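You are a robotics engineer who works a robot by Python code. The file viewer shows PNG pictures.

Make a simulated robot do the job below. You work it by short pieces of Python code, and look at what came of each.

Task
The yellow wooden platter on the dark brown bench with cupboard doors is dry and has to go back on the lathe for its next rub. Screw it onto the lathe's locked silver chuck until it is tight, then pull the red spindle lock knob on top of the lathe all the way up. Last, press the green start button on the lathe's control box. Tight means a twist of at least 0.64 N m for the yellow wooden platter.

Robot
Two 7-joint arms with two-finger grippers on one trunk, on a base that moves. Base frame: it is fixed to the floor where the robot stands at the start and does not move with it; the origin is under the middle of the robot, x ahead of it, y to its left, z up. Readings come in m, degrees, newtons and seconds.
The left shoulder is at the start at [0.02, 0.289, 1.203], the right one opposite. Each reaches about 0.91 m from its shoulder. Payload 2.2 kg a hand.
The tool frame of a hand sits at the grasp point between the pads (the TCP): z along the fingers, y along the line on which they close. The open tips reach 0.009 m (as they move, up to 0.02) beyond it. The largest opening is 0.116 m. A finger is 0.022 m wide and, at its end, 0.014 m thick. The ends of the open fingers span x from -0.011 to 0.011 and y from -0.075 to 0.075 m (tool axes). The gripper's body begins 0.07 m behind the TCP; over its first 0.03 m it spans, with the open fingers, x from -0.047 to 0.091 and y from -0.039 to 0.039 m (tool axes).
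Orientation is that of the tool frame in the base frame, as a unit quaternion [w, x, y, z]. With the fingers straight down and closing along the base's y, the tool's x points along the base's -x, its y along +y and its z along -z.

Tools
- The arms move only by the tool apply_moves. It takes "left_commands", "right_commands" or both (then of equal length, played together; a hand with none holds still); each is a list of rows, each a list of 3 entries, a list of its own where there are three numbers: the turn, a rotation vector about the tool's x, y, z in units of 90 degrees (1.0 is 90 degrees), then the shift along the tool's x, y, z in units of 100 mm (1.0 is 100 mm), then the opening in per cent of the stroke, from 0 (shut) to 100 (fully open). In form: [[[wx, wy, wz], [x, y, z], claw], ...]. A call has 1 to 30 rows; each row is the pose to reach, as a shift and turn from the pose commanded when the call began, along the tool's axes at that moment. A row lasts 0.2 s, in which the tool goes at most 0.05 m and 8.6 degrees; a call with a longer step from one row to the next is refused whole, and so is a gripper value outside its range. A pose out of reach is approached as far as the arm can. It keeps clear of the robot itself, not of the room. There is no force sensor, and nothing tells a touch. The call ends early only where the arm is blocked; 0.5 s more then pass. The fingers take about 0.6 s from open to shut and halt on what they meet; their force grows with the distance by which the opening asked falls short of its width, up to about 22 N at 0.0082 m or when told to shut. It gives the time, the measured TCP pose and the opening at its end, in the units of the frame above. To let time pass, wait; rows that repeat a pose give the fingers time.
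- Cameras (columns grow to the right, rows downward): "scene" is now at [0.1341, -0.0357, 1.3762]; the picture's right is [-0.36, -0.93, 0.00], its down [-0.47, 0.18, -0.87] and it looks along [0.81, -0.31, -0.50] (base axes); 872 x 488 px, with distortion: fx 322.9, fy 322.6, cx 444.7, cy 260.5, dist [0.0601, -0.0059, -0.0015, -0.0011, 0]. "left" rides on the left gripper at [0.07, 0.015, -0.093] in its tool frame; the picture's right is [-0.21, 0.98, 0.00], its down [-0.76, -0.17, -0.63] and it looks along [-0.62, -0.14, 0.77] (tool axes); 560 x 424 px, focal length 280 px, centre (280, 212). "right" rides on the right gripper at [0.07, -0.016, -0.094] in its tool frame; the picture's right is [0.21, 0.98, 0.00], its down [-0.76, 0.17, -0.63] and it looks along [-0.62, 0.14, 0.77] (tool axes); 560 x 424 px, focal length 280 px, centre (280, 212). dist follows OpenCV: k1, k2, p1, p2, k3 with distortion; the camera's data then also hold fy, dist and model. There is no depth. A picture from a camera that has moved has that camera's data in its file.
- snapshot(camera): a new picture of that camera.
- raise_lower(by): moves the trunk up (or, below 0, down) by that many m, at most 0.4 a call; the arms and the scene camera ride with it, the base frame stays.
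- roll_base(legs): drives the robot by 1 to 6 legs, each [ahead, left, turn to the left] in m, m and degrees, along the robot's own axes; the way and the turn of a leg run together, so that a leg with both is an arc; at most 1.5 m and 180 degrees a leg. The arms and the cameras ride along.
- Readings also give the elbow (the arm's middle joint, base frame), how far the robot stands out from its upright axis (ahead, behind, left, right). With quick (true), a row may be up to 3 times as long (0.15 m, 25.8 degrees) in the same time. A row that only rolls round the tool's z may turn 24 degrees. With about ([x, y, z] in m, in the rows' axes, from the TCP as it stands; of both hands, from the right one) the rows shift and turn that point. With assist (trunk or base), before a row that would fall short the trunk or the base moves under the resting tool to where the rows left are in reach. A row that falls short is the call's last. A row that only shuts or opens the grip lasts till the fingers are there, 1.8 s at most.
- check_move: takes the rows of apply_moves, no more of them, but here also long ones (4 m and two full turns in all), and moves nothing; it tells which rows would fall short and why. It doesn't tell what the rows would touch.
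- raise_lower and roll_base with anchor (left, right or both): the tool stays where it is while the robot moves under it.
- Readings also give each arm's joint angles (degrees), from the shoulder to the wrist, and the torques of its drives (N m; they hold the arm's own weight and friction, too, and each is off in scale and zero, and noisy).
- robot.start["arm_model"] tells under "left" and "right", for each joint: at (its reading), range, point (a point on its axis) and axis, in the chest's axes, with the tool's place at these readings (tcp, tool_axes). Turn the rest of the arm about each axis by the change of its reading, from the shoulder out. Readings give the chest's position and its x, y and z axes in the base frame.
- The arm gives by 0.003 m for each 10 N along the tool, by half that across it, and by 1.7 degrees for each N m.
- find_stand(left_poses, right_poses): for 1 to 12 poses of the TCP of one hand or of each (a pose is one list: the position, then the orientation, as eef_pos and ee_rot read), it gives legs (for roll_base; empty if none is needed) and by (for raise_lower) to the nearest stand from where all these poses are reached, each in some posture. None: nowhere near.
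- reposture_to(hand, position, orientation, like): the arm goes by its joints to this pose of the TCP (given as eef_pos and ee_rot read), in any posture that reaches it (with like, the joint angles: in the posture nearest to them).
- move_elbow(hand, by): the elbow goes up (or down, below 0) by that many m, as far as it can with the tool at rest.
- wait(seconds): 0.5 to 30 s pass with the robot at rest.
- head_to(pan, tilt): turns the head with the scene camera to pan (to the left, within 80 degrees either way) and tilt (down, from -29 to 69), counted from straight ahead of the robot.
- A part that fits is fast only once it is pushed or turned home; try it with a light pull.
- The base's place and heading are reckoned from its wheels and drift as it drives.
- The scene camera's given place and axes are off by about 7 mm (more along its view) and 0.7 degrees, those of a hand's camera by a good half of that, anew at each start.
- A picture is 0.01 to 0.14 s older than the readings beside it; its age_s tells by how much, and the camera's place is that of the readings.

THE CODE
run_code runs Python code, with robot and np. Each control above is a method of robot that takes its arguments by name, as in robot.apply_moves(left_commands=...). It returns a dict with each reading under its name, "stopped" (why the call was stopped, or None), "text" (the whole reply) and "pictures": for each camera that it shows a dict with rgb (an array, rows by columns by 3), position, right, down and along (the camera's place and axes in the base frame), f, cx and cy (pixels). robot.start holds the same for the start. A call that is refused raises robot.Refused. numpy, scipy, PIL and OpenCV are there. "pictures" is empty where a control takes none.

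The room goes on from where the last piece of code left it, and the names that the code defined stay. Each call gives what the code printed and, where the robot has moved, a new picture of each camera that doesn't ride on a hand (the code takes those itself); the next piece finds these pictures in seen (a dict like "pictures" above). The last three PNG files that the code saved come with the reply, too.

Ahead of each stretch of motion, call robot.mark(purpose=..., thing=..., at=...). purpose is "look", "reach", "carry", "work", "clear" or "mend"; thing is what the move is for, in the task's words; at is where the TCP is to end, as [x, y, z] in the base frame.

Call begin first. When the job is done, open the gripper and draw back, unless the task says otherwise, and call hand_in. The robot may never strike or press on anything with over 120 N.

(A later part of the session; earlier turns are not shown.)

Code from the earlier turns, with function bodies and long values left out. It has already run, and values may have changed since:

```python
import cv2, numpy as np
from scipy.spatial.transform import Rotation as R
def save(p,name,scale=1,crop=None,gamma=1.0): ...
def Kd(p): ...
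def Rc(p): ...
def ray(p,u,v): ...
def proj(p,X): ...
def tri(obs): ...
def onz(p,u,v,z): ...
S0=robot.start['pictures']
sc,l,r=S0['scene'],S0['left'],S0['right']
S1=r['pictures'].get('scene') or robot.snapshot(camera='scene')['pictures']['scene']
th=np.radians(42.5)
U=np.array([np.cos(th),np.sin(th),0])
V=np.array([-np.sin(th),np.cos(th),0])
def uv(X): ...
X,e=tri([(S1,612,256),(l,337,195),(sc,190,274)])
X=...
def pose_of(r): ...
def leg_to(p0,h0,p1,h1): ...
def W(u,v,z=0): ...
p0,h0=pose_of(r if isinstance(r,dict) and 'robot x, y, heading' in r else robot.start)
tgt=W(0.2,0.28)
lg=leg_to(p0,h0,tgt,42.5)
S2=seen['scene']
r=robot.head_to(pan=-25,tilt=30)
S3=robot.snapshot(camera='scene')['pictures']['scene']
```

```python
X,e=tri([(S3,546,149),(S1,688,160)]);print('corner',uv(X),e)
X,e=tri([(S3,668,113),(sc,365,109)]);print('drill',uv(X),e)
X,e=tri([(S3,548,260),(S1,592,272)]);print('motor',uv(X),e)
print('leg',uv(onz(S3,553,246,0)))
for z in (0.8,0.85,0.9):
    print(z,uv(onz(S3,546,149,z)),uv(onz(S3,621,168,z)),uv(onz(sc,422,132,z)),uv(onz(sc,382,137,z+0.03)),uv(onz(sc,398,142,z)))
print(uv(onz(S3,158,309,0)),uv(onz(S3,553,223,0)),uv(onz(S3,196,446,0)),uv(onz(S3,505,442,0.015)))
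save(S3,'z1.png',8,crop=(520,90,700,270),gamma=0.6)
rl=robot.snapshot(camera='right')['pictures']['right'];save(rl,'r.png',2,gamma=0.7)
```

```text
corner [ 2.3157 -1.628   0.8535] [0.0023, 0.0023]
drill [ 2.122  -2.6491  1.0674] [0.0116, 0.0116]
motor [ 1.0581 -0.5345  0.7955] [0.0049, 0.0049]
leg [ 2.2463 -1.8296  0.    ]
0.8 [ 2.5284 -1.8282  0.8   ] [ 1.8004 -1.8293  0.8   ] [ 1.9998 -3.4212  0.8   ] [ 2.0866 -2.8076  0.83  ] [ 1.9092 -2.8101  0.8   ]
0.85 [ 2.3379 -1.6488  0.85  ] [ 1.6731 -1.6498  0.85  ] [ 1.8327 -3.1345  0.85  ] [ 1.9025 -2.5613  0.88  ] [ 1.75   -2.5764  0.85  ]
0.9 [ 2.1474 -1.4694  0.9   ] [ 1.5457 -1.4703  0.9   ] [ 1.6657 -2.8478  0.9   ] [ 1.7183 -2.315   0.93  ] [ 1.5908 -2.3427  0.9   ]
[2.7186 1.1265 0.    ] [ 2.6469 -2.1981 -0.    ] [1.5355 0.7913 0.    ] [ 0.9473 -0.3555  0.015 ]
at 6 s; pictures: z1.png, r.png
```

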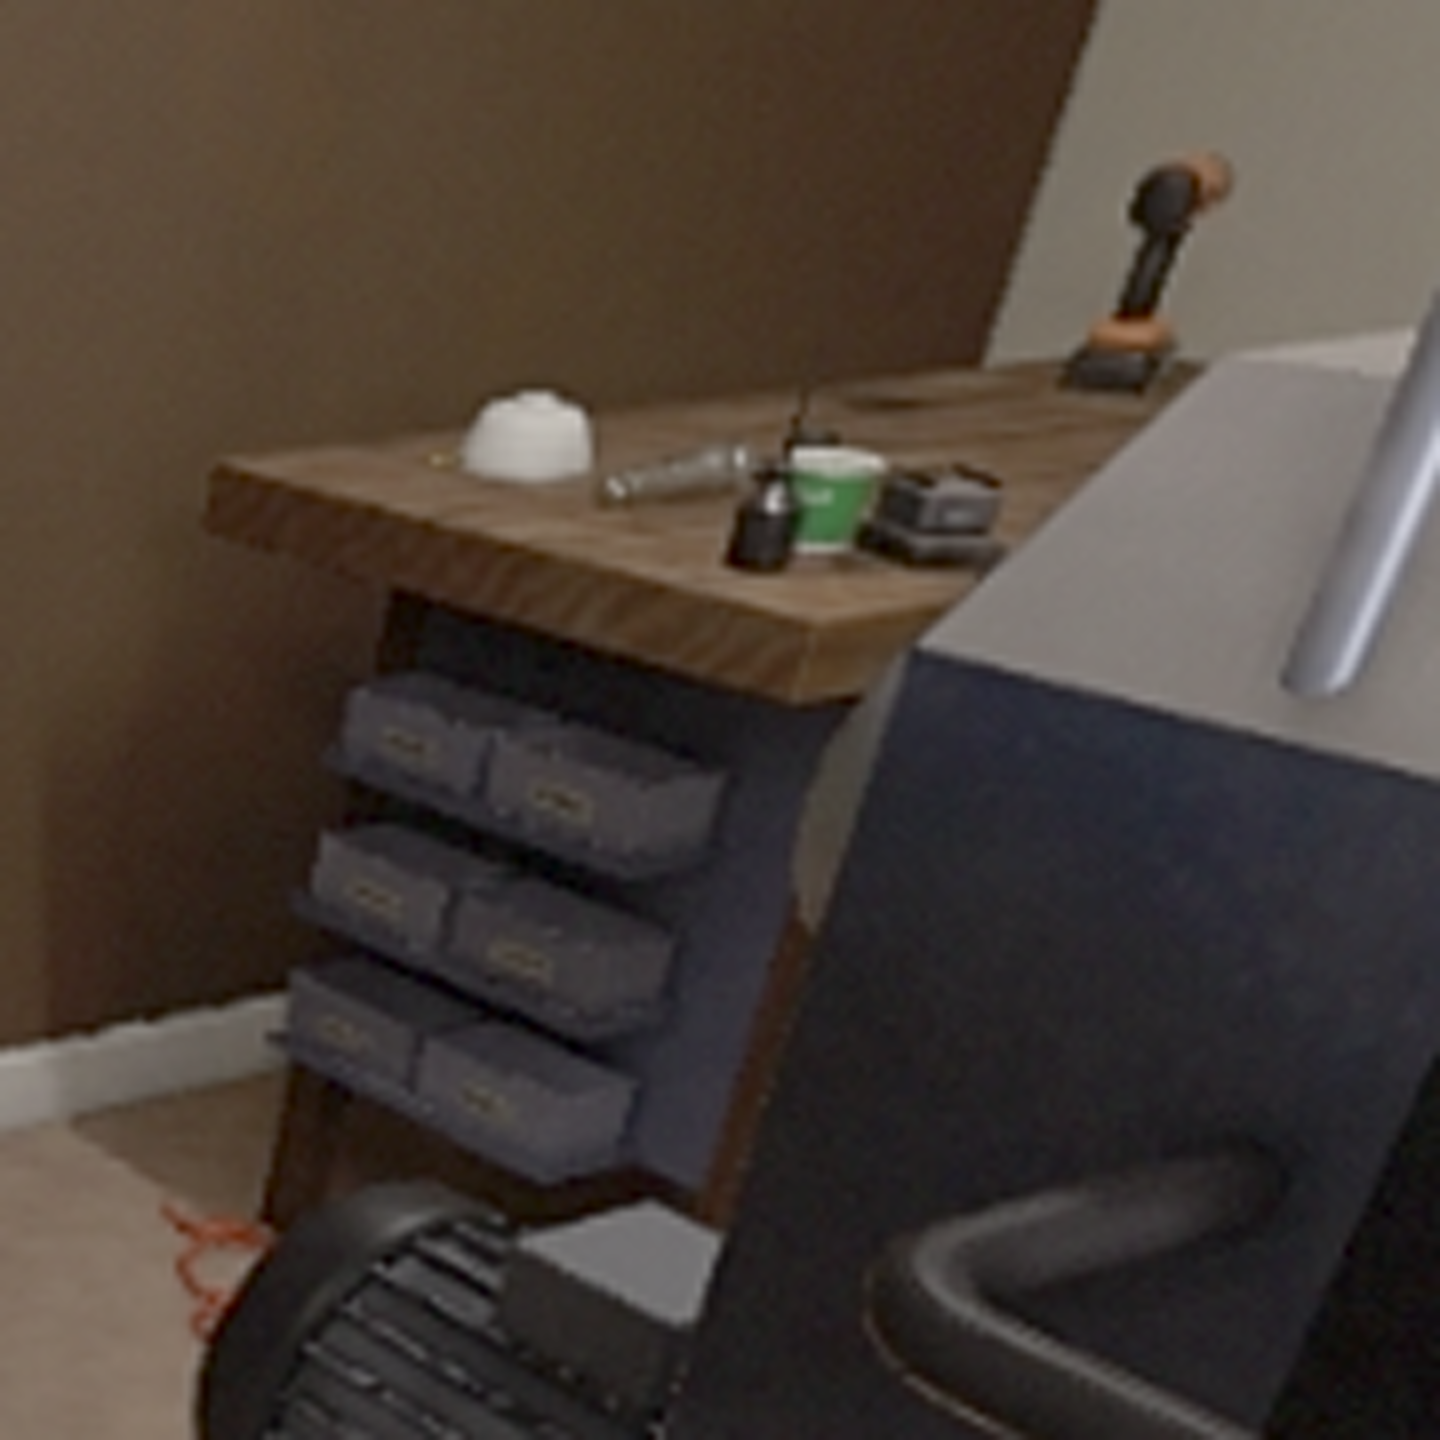

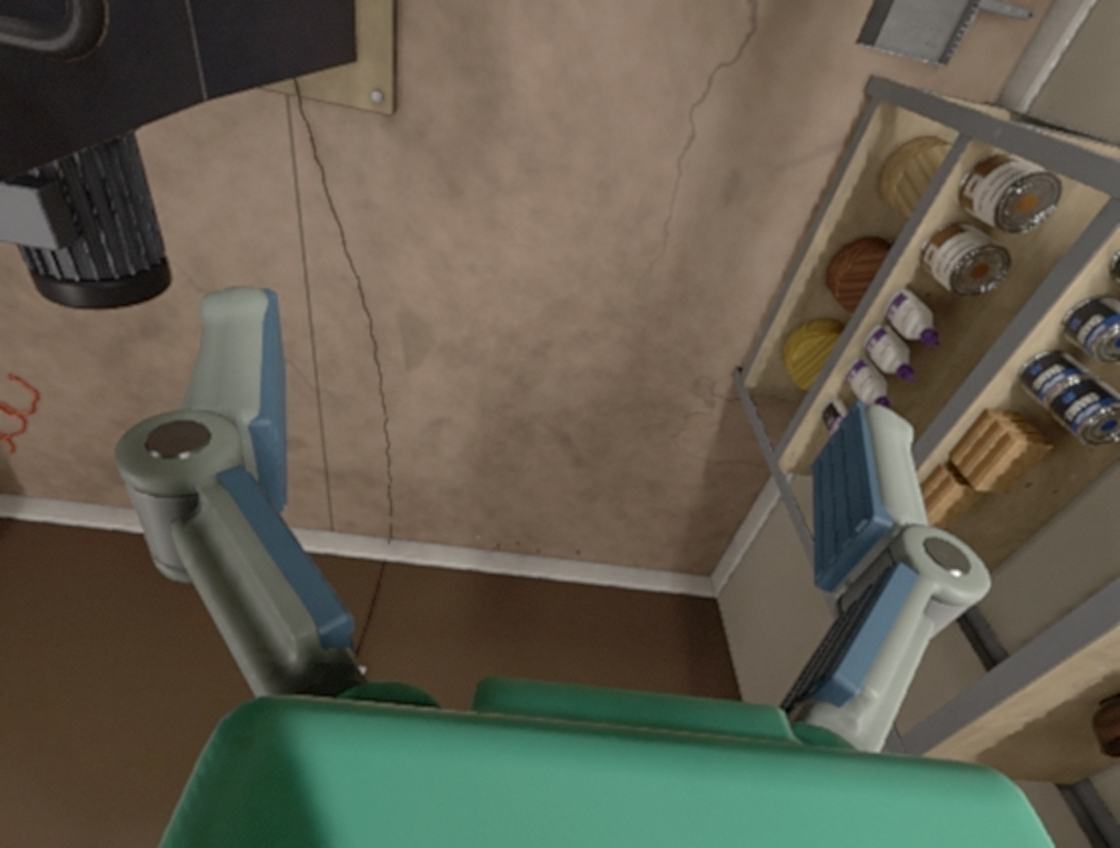

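```python
def plan(r,wps):
    p,h=pose_of(r);legs=[]
    for u,v,hr in wps:
        p1=W(u,v);h1=hr+42.5
        legs.append(leg_to(p,h,p1,h1));p,h=p1,h1
    return legs
legs=plan(r,[(1.2,0.24,-3),(1.80,-0.40,-95)]);print(legs)
robot.mark(purpose="reach",thing="yellow wooden platter",at=list(W(1.88,-2.5,0.95)))
r=robot.roll_base(legs=legs);print(r['text']); print(uv(pose_of(r)[0]))
S4=robot.snapshot(camera='scene')['pictures']['scene']
save(S4,'s4.png',2,gamma=0.7)
```

```text
[[0.9968, -0.0029, -1.3], [0.9784, 0.0368, -92.0]]
t: 16.7
left_eef_pos: [2.0234, 0.672, 1.4555]
left_ee_rot: [-0.001, 0.421, 0.907, 0.001]
left_finger_gap: 0.1141
left_joint angles: [158.6, 3.3, 38.5, 56.0, -16.6, -108.0, 30.5]
left_joint torques: [14.67, 3.19, 1.74, -7.51, -0.01, -0.15, -0.08]
left_elbow: [1.9587, 0.9838, 1.5347]
right_eef_pos: [1.7225, 0.4181, 1.4964]
right_ee_rot: [0.0, 0.422, 0.906, 0.001]
right_finger_gap: 0.1143
right_joint angles: [161.0, 7.4, 25.5, 49.6, -16.0, -115.0, 15.5]
right_joint torques: [13.87, -1.62, 1.7, -5.79, -0.01, -0.19, 0.06]
right_elbow: [1.483, 0.5948, 1.5368]
trunk travel left (down, up): [-0.347, 0.143]
robot x, y, heading: [1.6221, 0.9308, -50.0]
stands out: [0.507, 0.31, 0.37, 0.396]
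chest position: [1.6271, 0.9247, 1.2022]
chest axes: [[0.644, -0.765, -0.0038], [0.765, 0.644, 0.0005], [0.002, -0.0032, 1.0]]
head pan, tilt: [-25.0, 29.9]
cut short: leg 2
[ 1.8248 -0.4096  0.    ]
at 17 s; pictures: scene, s4.png
```

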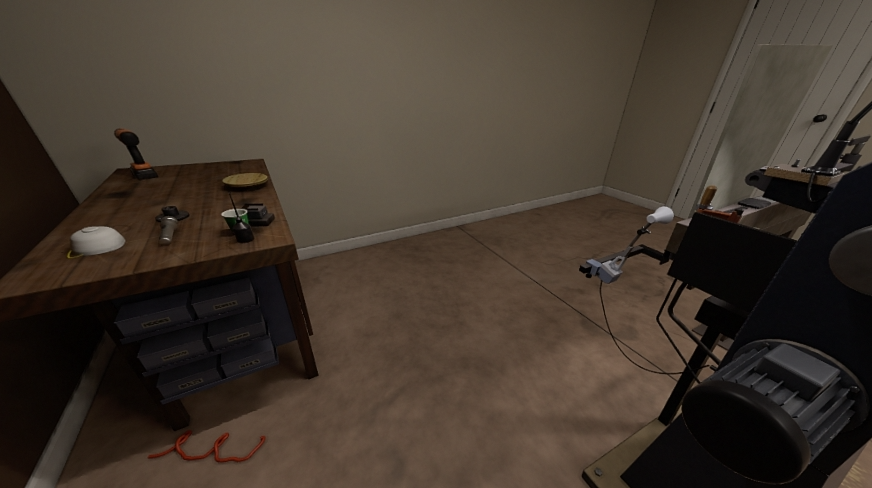

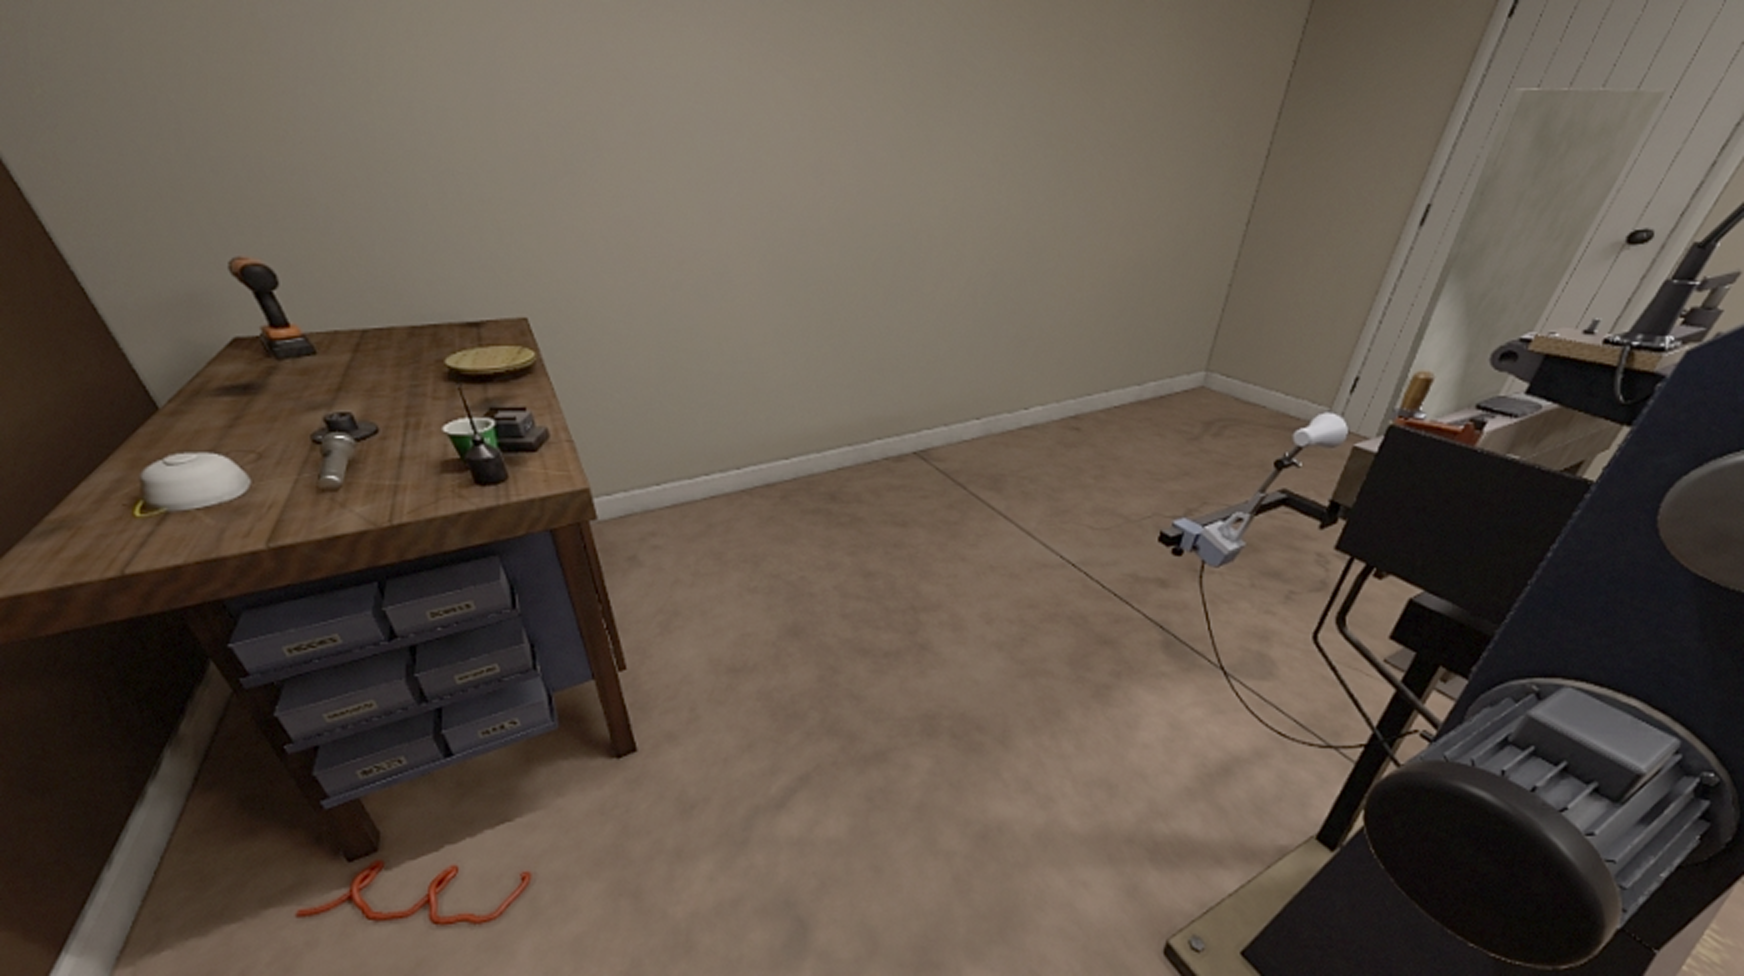

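```python
print(r['stopped'],[k for k in r])
L4=robot.snapshot(camera='left')['pictures']['left'];R4=robot.snapshot(camera='right')['pictures']['right']
save(R4,'r.png',2,gamma=0.7);save(L4,'l.png',2,gamma=0.7)
for n,(u,v) in dict(c1=(295,244),c2=(264,159),c3=(118,169),pl=(245,185)).items(): print(n,uv(onz(S4,u,v,0.853)))
for n,(u,v) in dict(leg=(317,376),leg2=(312,334),leg3=(174,430),plate=(583,477),hose=(264,445),hose2=(150,458),wall=(300,259),wall2=(603,193)).items(): print(n,uv(onz(S4,u,v,0.0)))
print('lamp',uv(tri([(S4,660,215),(S0['right'],232,292)])[0]),tri([(S4,660,215),(S0['right'],232,292)])[1])
for z in (0.5,0.6,0.7,0.8): print(z,uv(onz(S4,580,269,z)))
print('platter',uv(tri([(S4,245,180),(sc,381,137)])[0]))
save(S4,'z1.png',12,crop=(205,155,290,205),gamma=0.7)
```

```text
None ['stopped', 'text', 't', 'left_eef_pos', 'left_ee_rot', 'left_finger_gap', 'left_joint angles', 'left_joint torques', 'left_elbow', 'right_eef_pos', 'right_ee_rot', 'right_finger_gap', 'right_joint angles', 'right_joint torques', 'right_elbow', 'trunk travel left (down, up)', 'robot x, y, heading', 'stands out', 'chest position', 'chest axes', 'head pan, tilt', 'cut short', 'pictures']
c1 [ 1.7732 -1.682   0.853 ]
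c2 [ 1.812  -3.0855  0.853 ]
c3 [ 2.5264 -3.0927  0.853 ]
pl [ 1.9215 -2.5021  0.853 ]
leg [ 1.8258 -1.8871  0.    ]
leg2 [ 1.8044 -2.2271  0.    ]
leg3 [ 2.4031 -1.8798  0.    ]
plate [ 0.9799 -0.9111  0.    ]
hose [ 2.0712 -1.6203  0.    ]
hose2 [ 2.4625 -1.7821  0.    ]
wall [ 1.7595 -3.2266  0.    ]
wall2 [-1.9393 -3.2505  0.    ]
lamp [ 0.7768 -1.06    0.9881] [0.011, 0.011]
0.5 [ 0.5064 -1.486   0.5   ]
0.6 [ 0.6515 -1.3783  0.6   ]
0.7 [ 0.7967 -1.2706  0.7   ]
0.8 [ 0.9418 -1.1629  0.8   ]
platter [ 1.9182 -2.5652  0.8702]
at 17 s; pictures: r.png, l.png, z1.png
```

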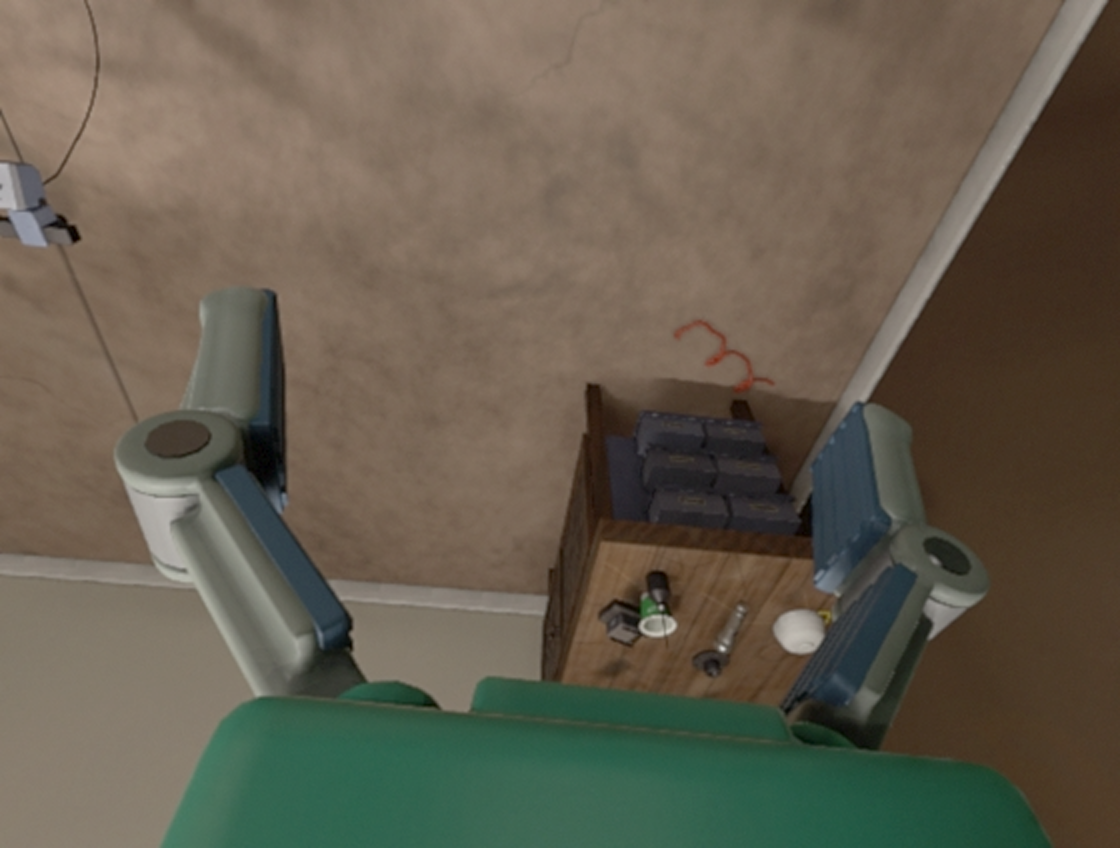

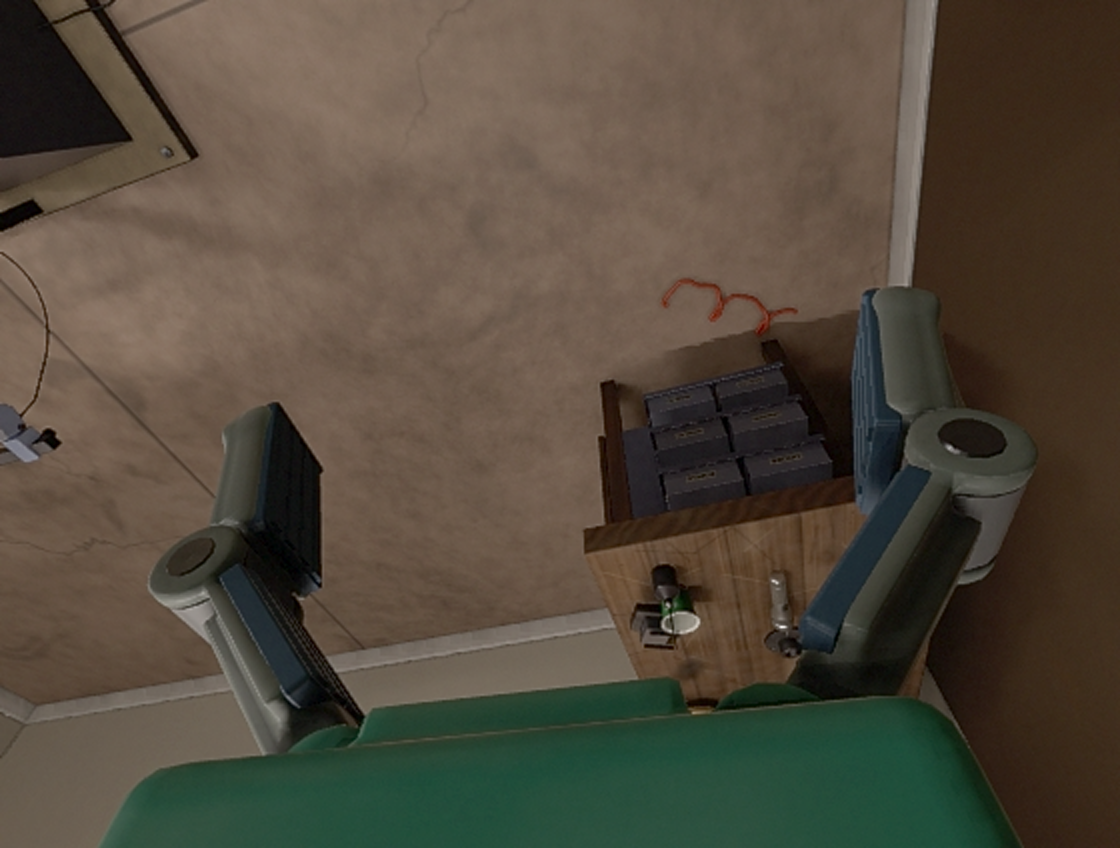

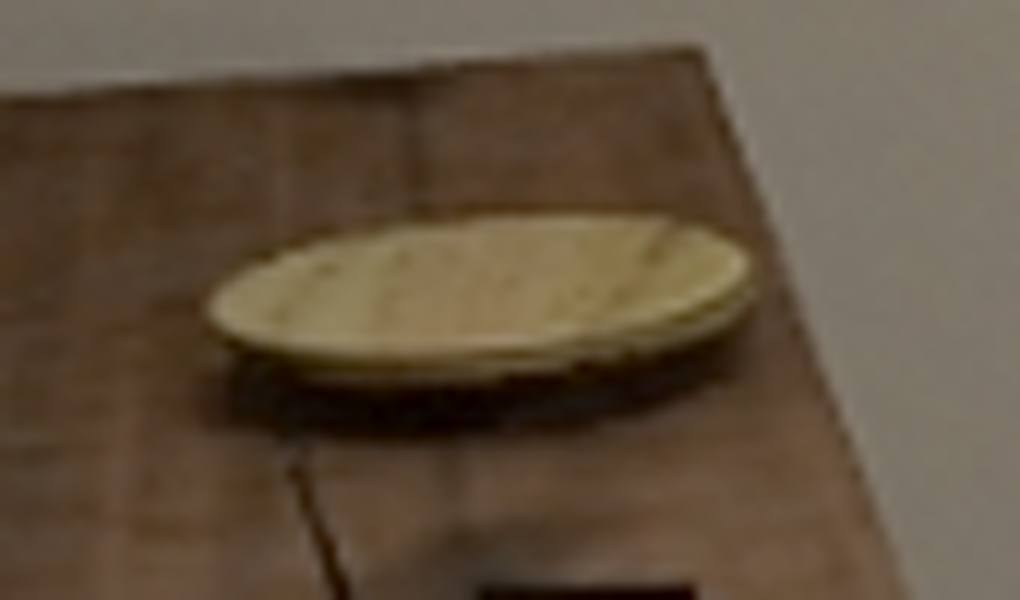

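```python
def T(obs):
    X,e=tri(obs);return uv(X),e
print('bracket',T([(S4,582,269),(R4,37,117),(L4,26,219)]))
print('bench corner',T([(S4,295,244),(R4,301,270),(L4,293,276)]))
print('cup',T([(S4,235,213),(R4,329,312),(L4,340,310)]))
print('plate',T([(S4,583,472),(L4,97,77)]))
for z in (0.7,0.75,0.8): print(uv(onz(S4,745,425,z)),uv(onz(S4,683,402,z)))
print(uv(onz(S4,222,181,0.885)),uv(onz(S4,268,177,0.885)))
```

```text
bracket (array([ 0.8634, -1.2215,  0.7454]), [0.0071, 0.005, 0.0024])
bench corner (array([ 1.7825, -1.6664,  0.8576]), [0.0095, 0.0057, 0.008])
cup (array([ 1.9334, -1.8127,  0.9432]), [0.0087, 0.0049, 0.0076])
plate (array([ 0.971 , -0.9213,  0.0081]), [0.0005, 0.0005])
[ 0.9912 -0.6477  0.7   ] [ 1.0508 -0.7372  0.7   ]
[ 1.0493 -0.6399  0.75  ] [ 1.1045 -0.7228  0.75  ]
[ 1.1075 -0.6321  0.8   ] [ 1.1583 -0.7084  0.8   ]
[ 2.0099 -2.4978  0.885 ] [ 1.8096 -2.4894  0.885 ]
at 17 s; pictures: none, as the robot has not moved
```

```python
legs=plan(r,[(1.50,-1.10,-116),(1.24,-1.78,-104),(1.17,-2.27,0)]);print(legs)
robot.mark(purpose="reach",thing="yellow wooden platter",at=list(W(1.83,-2.5,0.89)))
r=robot.roll_base(legs=legs);print(r['text']); print(uv(pose_of(r)[0]))
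S5=robot.snapshot(camera='scene')['pictures']['scene']
save(S5,'s5.png',2,gamma=0.7)
```

```text
[[0.7544, -0.1459, -23.5], [0.7292, -0.0118, 12.0], [0.3951, -0.411, 104.0]]
t: 29.3
left_eef_pos: [2.6496, -0.457, 1.456]
left_ee_rot: [-0.001, -0.374, 0.927, 0.001]
left_finger_gap: 0.1141
left_joint angles: [158.6, 3.3, 38.5, 56.0, -16.6, -108.0, 30.5]
left_joint torques: [14.76, 3.44, 1.69, -7.21, -0.02, -0.12, -0.07]
left_elbow: [2.3476, -0.5416, 1.5347]
right_eef_pos: [2.9215, -0.741, 1.4963]
right_ee_rot: [-0.001, -0.374, 0.928, 0.001]
right_finger_gap: 0.1143
right_joint angles: [161.1, 7.4, 25.5, 49.6, -16.0, -115.0, 15.5]
right_joint torques: [14.04, -0.84, 1.76, -5.15, 0.07, -0.18, 0.1]
right_elbow: [2.7599, -0.9909, 1.5333]
trunk travel left (down, up): [-0.347, 0.143]
robot x, y, heading: [2.4239, -0.8708, 44.0]
stands out: [0.506, 0.31, 0.369, 0.396]
chest position: [2.423, -0.8693, 1.2018]
chest axes: [[0.72, 0.694, -0.0035], [-0.694, 0.72, 0.0008], [0.0031, 0.0019, 1.0]]
head pan, tilt: [-25.0, 29.9]
cut short: leg 3
[ 1.1988 -2.2796  0.    ]
at 29 s; pictures: scene, s5.png
```

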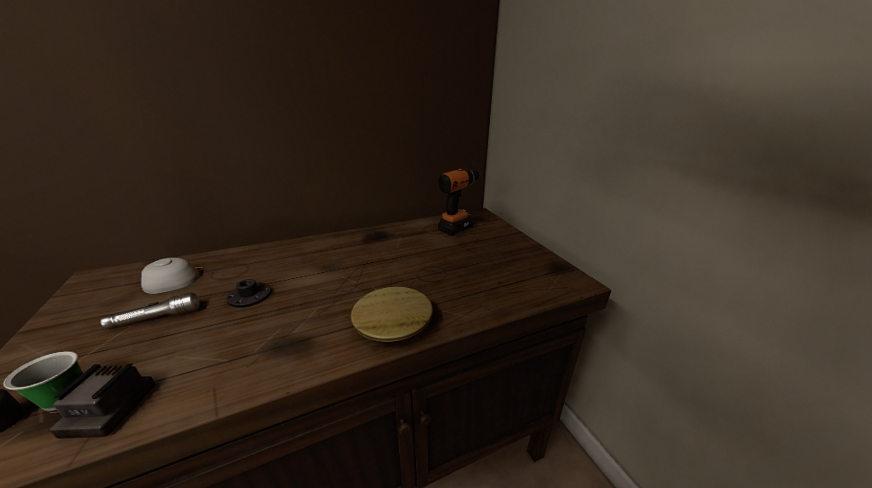

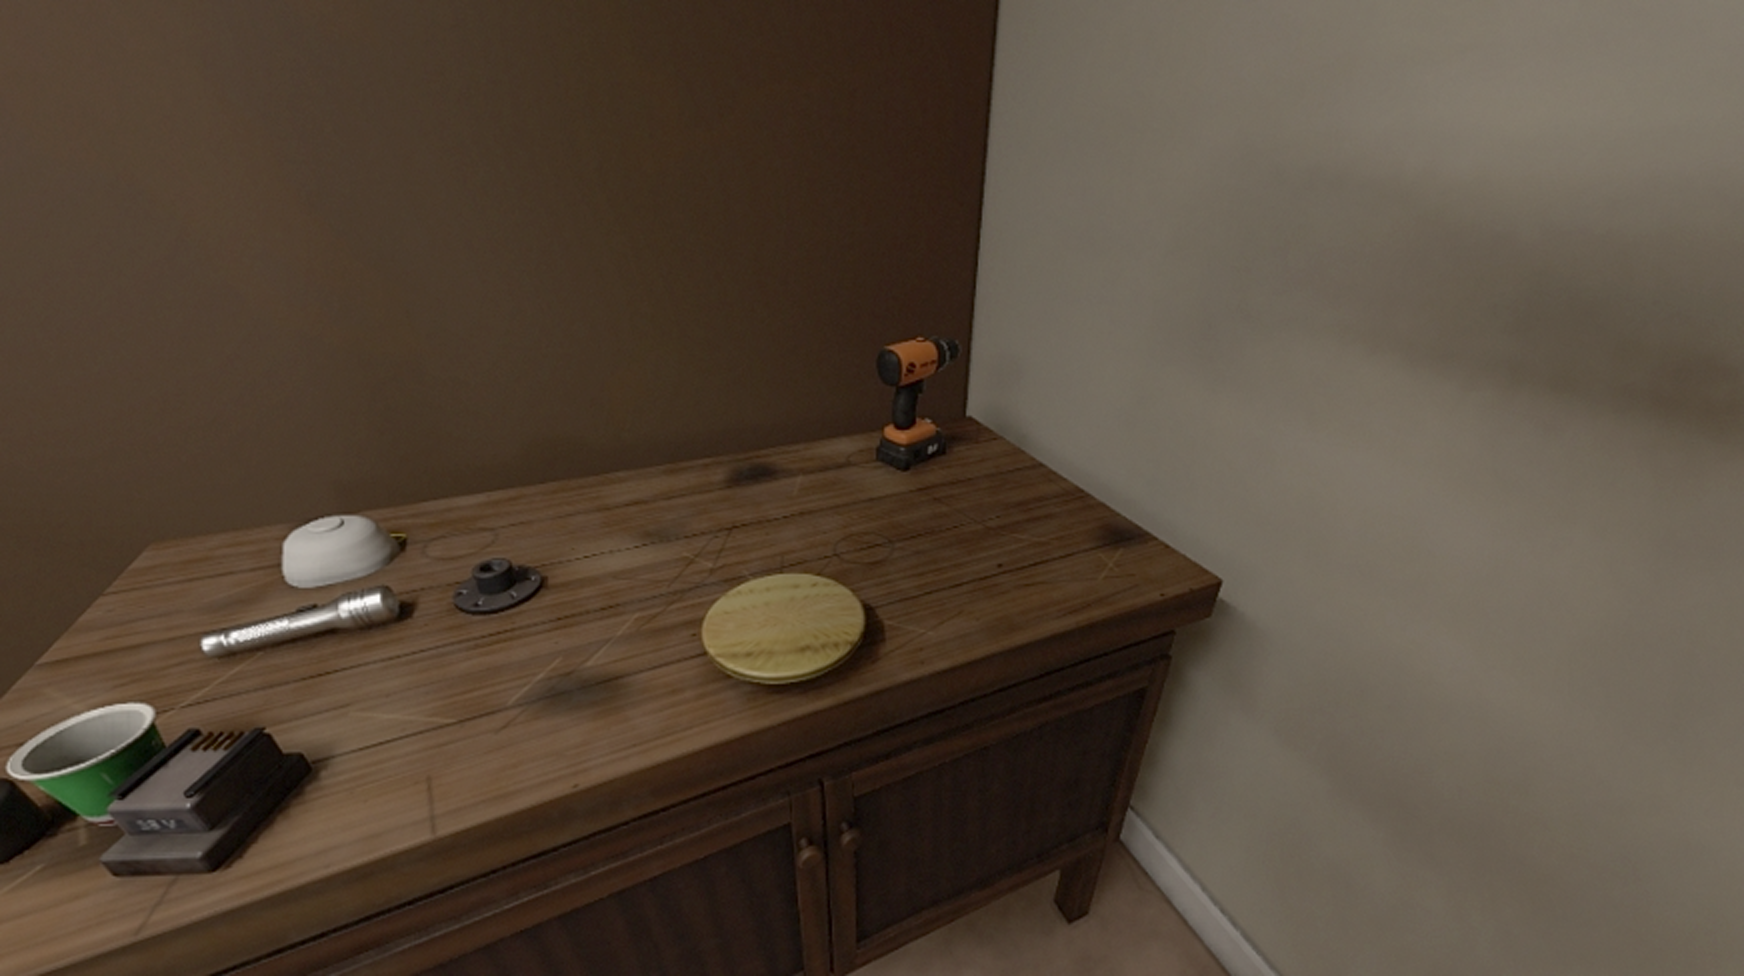

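```python
def snap(c): return robot.snapshot(camera=c)['pictures'][c]
L5=snap('left');R5=snap('right')
save(R5,'r.png',2,gamma=0.7);save(L5,'l.png',2,gamma=0.7)
save(S5,'z1.png',12,crop=(340,275,450,355),gamma=0.7)
```

```text
at 29 s; pictures: r.png, l.png, z1.png
```

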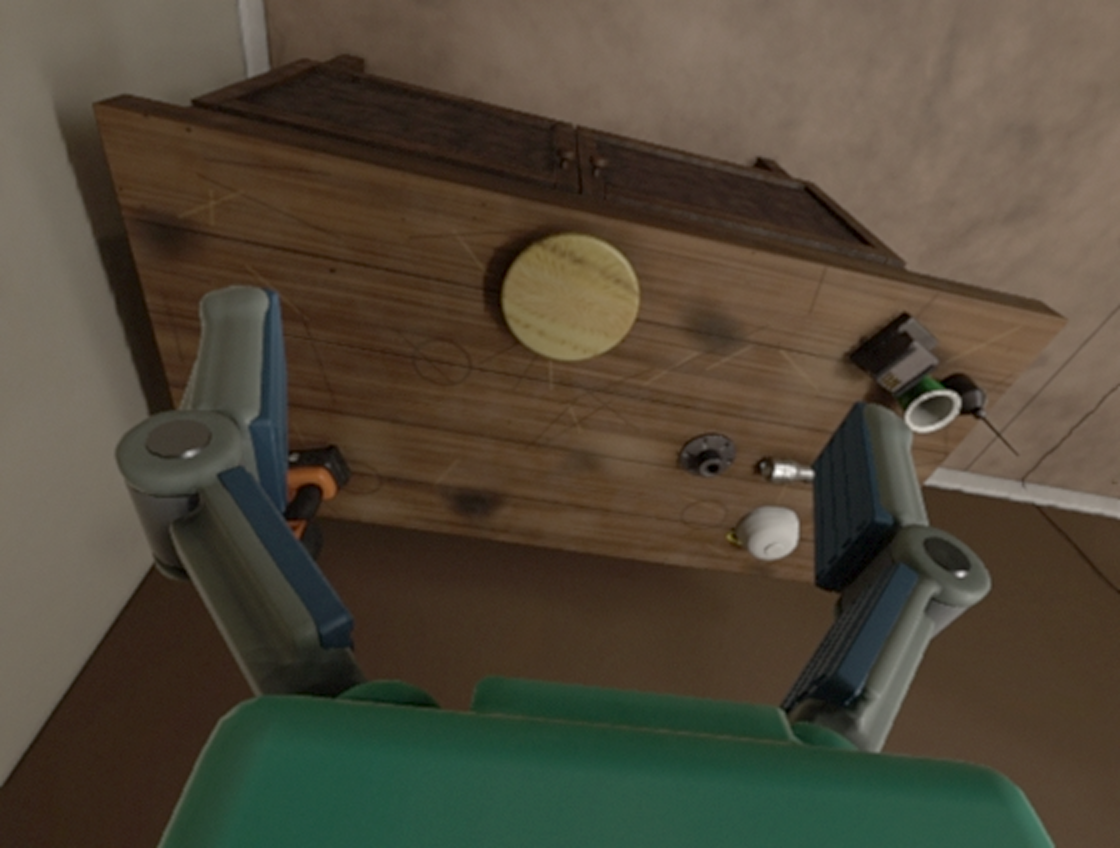

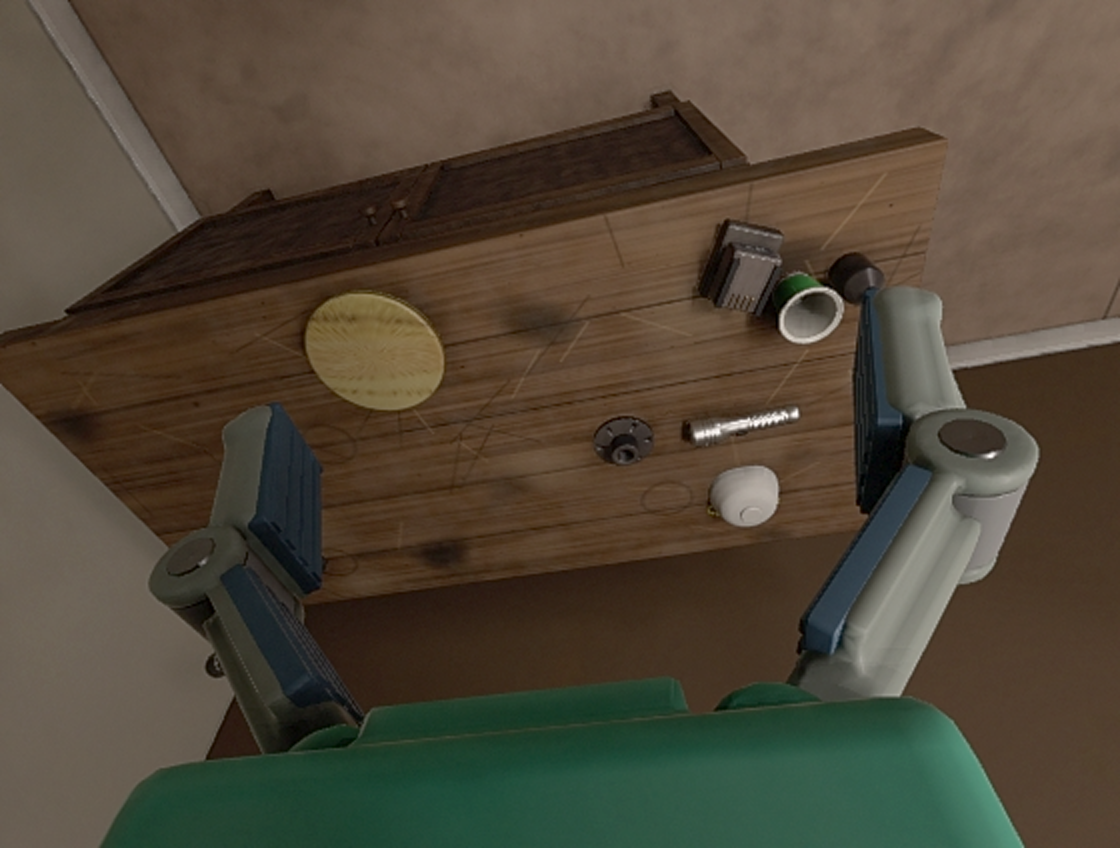

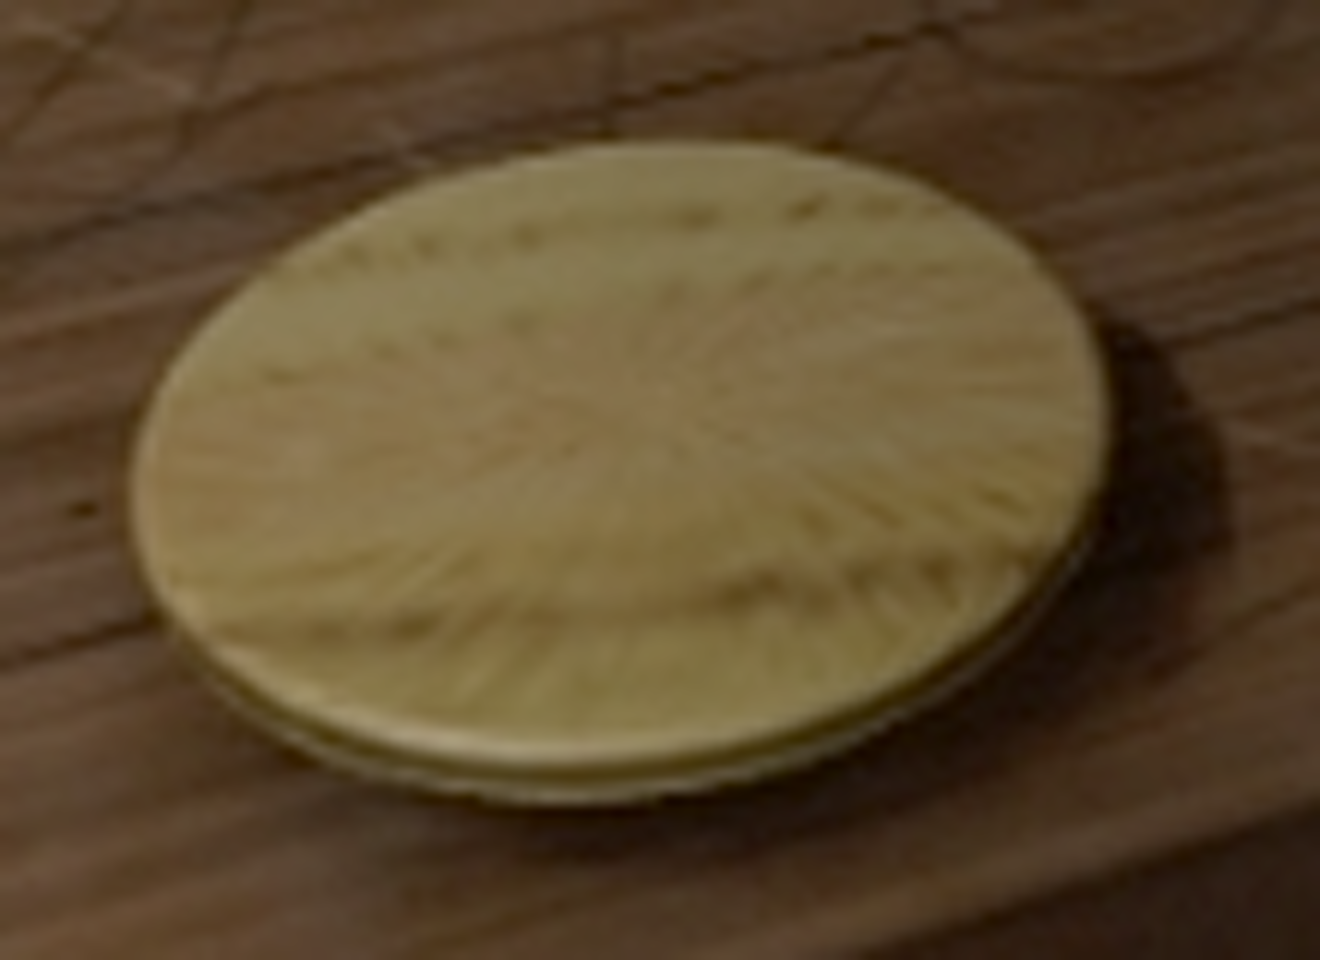

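```python
print('corner',T([(S5,610.5,290),(R5,47,52.5)]))
print('dot',T([(S5,499.5,282.5),(R5,166.5,135)]))
print('faceplate top',T([(S5,246.5,283.5),(R5,355,233),(L5,313,228)]))
print('corner2',T([(R5,533,160),(L5,473.5,70)]))
print('scratch',T([(S5,217,418),(R5,405.5,158.5),(L5,311.5,133)]))
def ortho(p,z,u0,u1,v0,v1,res=0.001):
    us=np.arange(u1,u0,-res);vs=np.arange(v1,v0,-res)
    uu,vv=np.meshgrid(us,vs,indexing='ij')
    X=uu.reshape(-1,1)*U+vv.reshape(-1,1)*V+np.array([0,0,z])
    q=proj(p,X).reshape(len(us),len(vs),2).astype(np.float32)
    return cv2.remap(p['rgb'],q[...,0],q[...,1],cv2.INTER_CUBIC)
ims=[ortho(p,0.855,1.7,2.3,-2.9,-2.0) for p in (S5,R5,L5)]
save(np.vstack(ims),'o.png',1,gamma=0.7)
from scipy.optimize import least_squares
def yellow_edge(p,seed):
    im=p['rgb'].astype(float)
    g=cv2.GaussianBlur(im[...,1]-0.5*im[...,0]-0.3*im[...,2],(0,0),0.6)
    return g
save(np.hstack([cv2.resize(R5['rgb'][105:190,240:330],None,fx=8,fy=8,interpolation=cv2.INTER_CUBIC),cv2.resize(L5['rgb'][135:220,142:232],None,fx=8,fy=8,interpolation=cv2.INTER_CUBIC)]),'z2.png',gamma=0.7)
```

```text
corner (array([ 1.8374, -3.0451,  0.8394]), [0.0044, 0.0044])
dot (array([ 1.9751, -2.7673,  0.8542]), [0.0034, 0.0034])
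faceplate top (array([ 2.1738, -2.1276,  0.8967]), [0.0039, 0.007, 0.0062])
corner2 (array([ 1.8049, -1.707 ,  0.8474]), [0.0036, 0.0036])
scratch (array([ 1.8965, -2.073 ,  0.7993]), [0.0239, 0.0204, 0.0189])
at 29 s; pictures: o.png, z2.png
```

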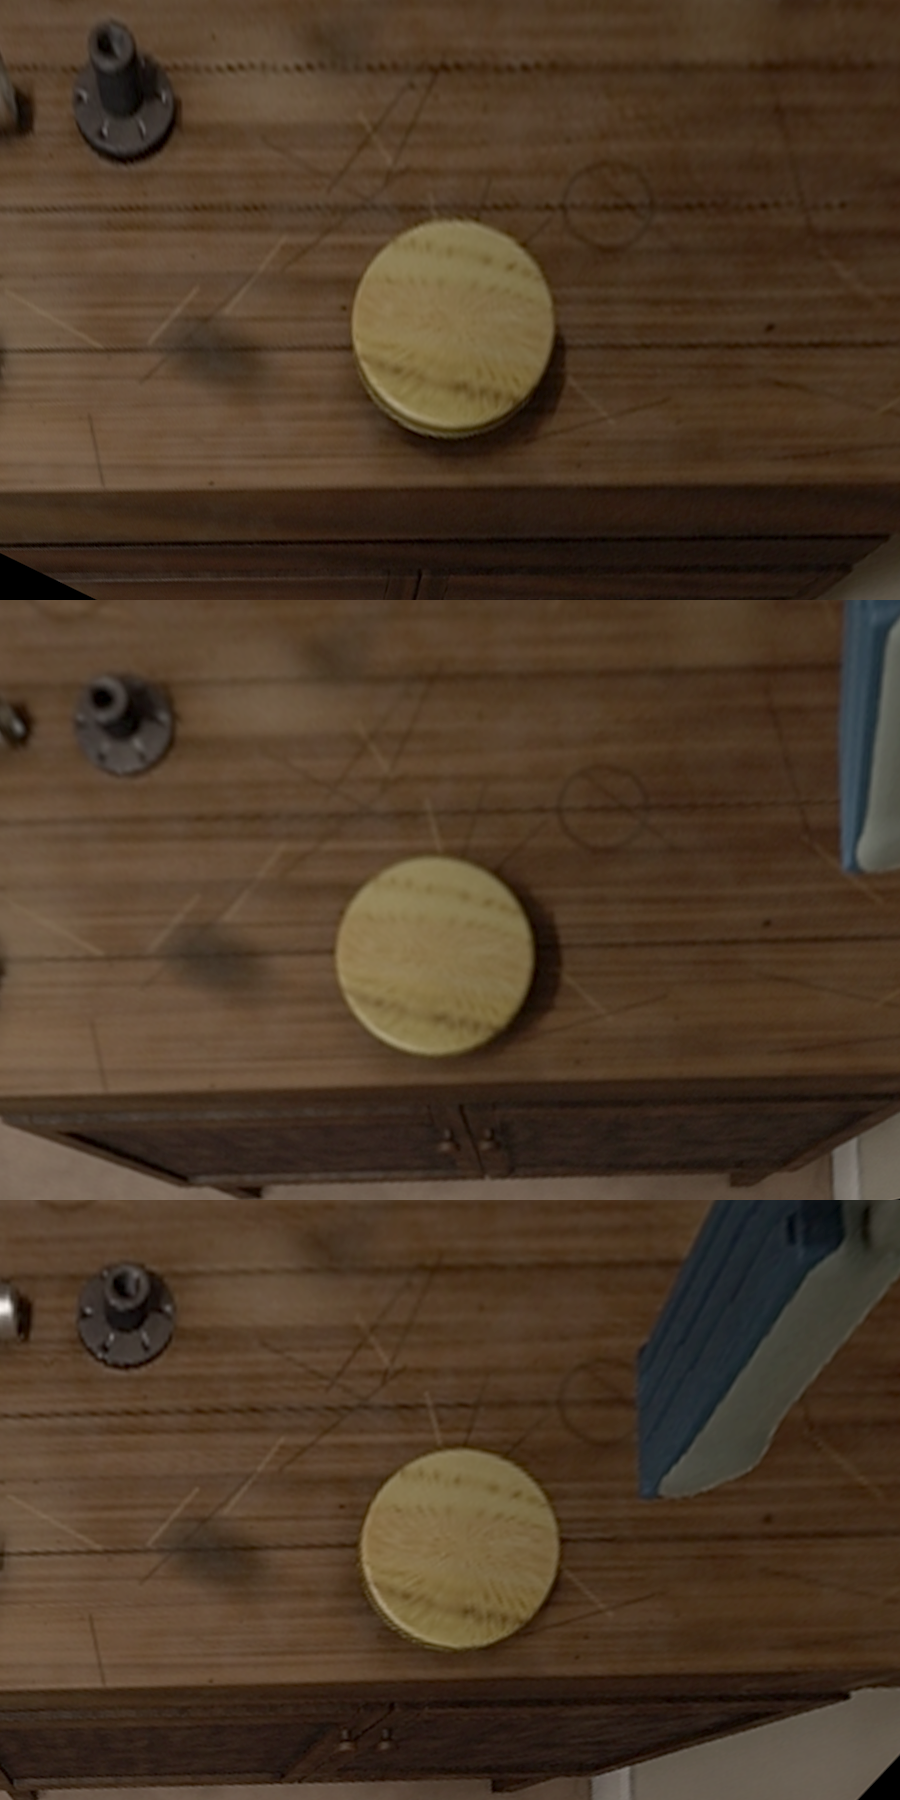

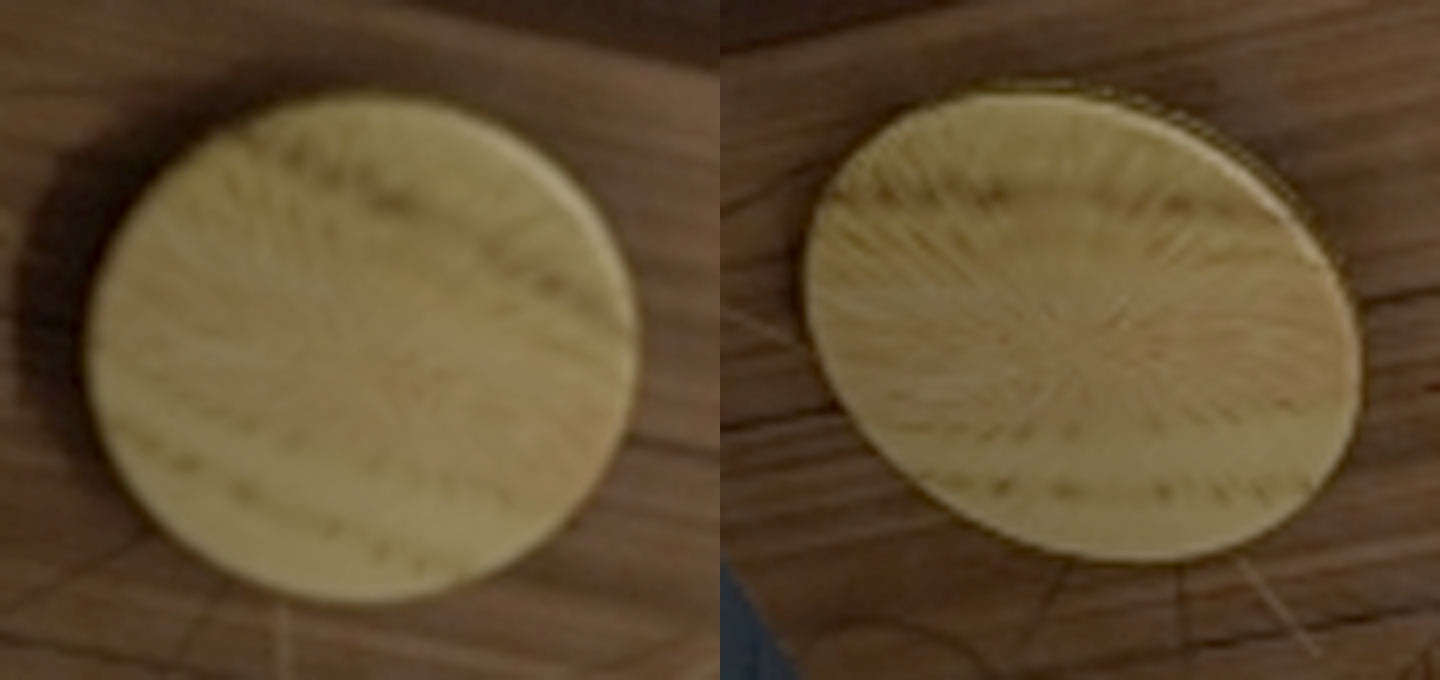

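```python
AM=robot.start['arm_model']
def fk(hand,q,full=False):
    m=AM[hand];Rr=np.eye(3);t=np.zeros(3);pts=[]
    for i in range(7):
        a=np.array(m['axis'][i]);a=a/np.linalg.norm(a);p=np.array(m['point'][i])
        pts.append(Rr@p+t)
        Ri=R.from_rotvec(a*np.radians(q[i]-m['at'][i])).as_matrix()
        t=t+Rr@(p-Ri@p);Rr=Rr@Ri
    P=Rr@np.array(m['tcp'])+t;Rt=Rr@np.array(m['tool_axes']).T
    return (P,Rt,pts) if full else (P,Rt)
def chest(r): return np.array(r['chest position']),np.array(r['chest axes']).T
def q2R(q): return R.from_quat([q[1],q[2],q[3],q[0]]).as_matrix()
def R2q(M):
    x=R.from_matrix(M).as_quat();return [float(x[3]),float(x[0]),float(x[1]),float(x[2])]
def tcp(r,h): return np.array(r[h+'_eef_pos']),q2R(r[h+'_ee_rot'])
c,Cc=chest(r)
P,Rt=fk('right',r['right_joint angles']);print(c+Cc@P,r['right_eef_pos'],R2q(Cc@Rt))
def ik(hand,P,Rt,c,Cc,q0,w=0.002):
    rg=np.array(AM[hand]['range']);Pc=Cc.T@(P-c);Rtc=Cc.T@Rt;q0=np.clip(np.array(q0,float),rg[:,0]+2.1,rg[:,1]-2.1)
    def f(q):
        p,M=fk(hand,q)
        return np.r_[(p-Pc)*10,R.from_matrix(Rtc.T@M).as_rotvec()*2,np.radians(q-q0)*w]
    s=least_squares(f,q0,bounds=(rg[:,0]+2,rg[:,1]-2),x_scale=30)
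    e=f(s.x);return s.x.round(1),round(np.linalg.norm(e[:3])/10,4),round(np.degrees(np.linalg.norm(e[3:6])/2),1)
Z=np.array([0,0,1.])
def frame(z,y):
    z=np.array(z,float);z/=np.linalg.norm(z);y=np.array(y,float);y=y-z*(y@z);y/=np.linalg.norm(y);return np.stack([np.cross(y,z),y,z],1)
print(fk('right',[0,0,0,90,0,0,0],True))
for sgn in (-1,1):
  for u in (1.77,1.87):
    for q0 in ([0,20,0,90,0,0,0],[0,30,0,90,90,0,0],[0,30,0,90,-90,0,0]):
        q,e1,e2=ik('right',W(u,-2.445,0.89),frame(U,sgn*Z),c,Cc,q0);print(sgn,u,q,e1,e2,uv(c+Cc@fk('right',q,True)[2][3]))
```

```text
[ 2.9173 -0.7427  1.4993] [2.9215, -0.741, 1.4963] [0.0011319385664542083, -0.37408624918102784, 0.927392645791506, 0.0010379887194663109]
(array([-0.5576, -0.2881, -0.396 ]), array([[-0.0035, -0.    , -1.    ],
       [ 0.0007,  1.    , -0.    ],
       [ 1.    , -0.0006, -0.0035]]), [array([ 0.0159, -0.2149,  0.0012]), array([ 0.0159, -0.2879,  0.0012]), array([ 0.0162, -0.288 , -0.108 ]), array([-0.0141, -0.2881, -0.3628]), array([-0.1216, -0.2881, -0.3946]), array([-0.35  , -0.2881, -0.3953]), array([-0.405 , -0.2881, -0.3955])])
-1 1.77 [ 99.3 -21.    0.2 104.7  22.2  94.4 -84.8] 0.0 0.0 [ 1.5592 -2.4262  1.2268]
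-1 1.77 [ 99.3 -21.    0.2 104.7  22.2  94.4 -84.8] 0.0 0.0 [ 1.5592 -2.4262  1.2268]
-1 1.77 [  99.1  -16.     4.4  104.8 -162.   -96.3   90.1] 0.0 0.0 [ 1.5693 -2.4539  1.2272]
-1 1.87 [ 96.7 -21.   -6.7  86.5  21.8  77.5 -85.2] 0.0 0.0 [ 1.5614 -2.4297  1.2117]
-1 1.87 [ 96.7 -21.   -6.7  86.5  21.8  77.5 -85.2] 0.0 0.0 [ 1.5614 -2.4297  1.2117]
-1 1.87 [  97.   -16.6   -1.5   86.5 -162.   -79.2   90.2] 0.0 0.0 [ 1.5698 -2.4533  1.2142]
1 1.77 [  70.6   41.6   88.5  112.3 -162.   -67.4  170. ] 0.041 37.7 [ 1.5037 -2.7765  1.1046]
1 1.77 [ 79.8  25.1  47.3 104.7 -23.5  93.8  41.3] 0.0 0.0 [ 1.5558 -2.6905  1.1218]
1 1.77 [  99.3  -21.     0.2  104.8 -157.8  -94.4  -84.8] 0.0 0.0 [ 1.5592 -2.4262  1.2268]
1 1.87 [  74.    34.    85.5   91.8 -162.   -54.6  170. ] 0.0328 33.9 [ 1.5328 -2.7352  1.1124]
1 1.87 [ 86.3  15.7  39.1  86.5 -13.6  80.6  53. ] 0.0 0.0 [ 1.5776 -2.6358  1.1556]
1 1.87 [  96.7  -21.    -6.7   86.5 -158.2  -77.5  -85.2] 0.0 0.0 [ 1.5614 -2.4297  1.2117]
at 29 s; pictures: none, as the robot has not moved
```

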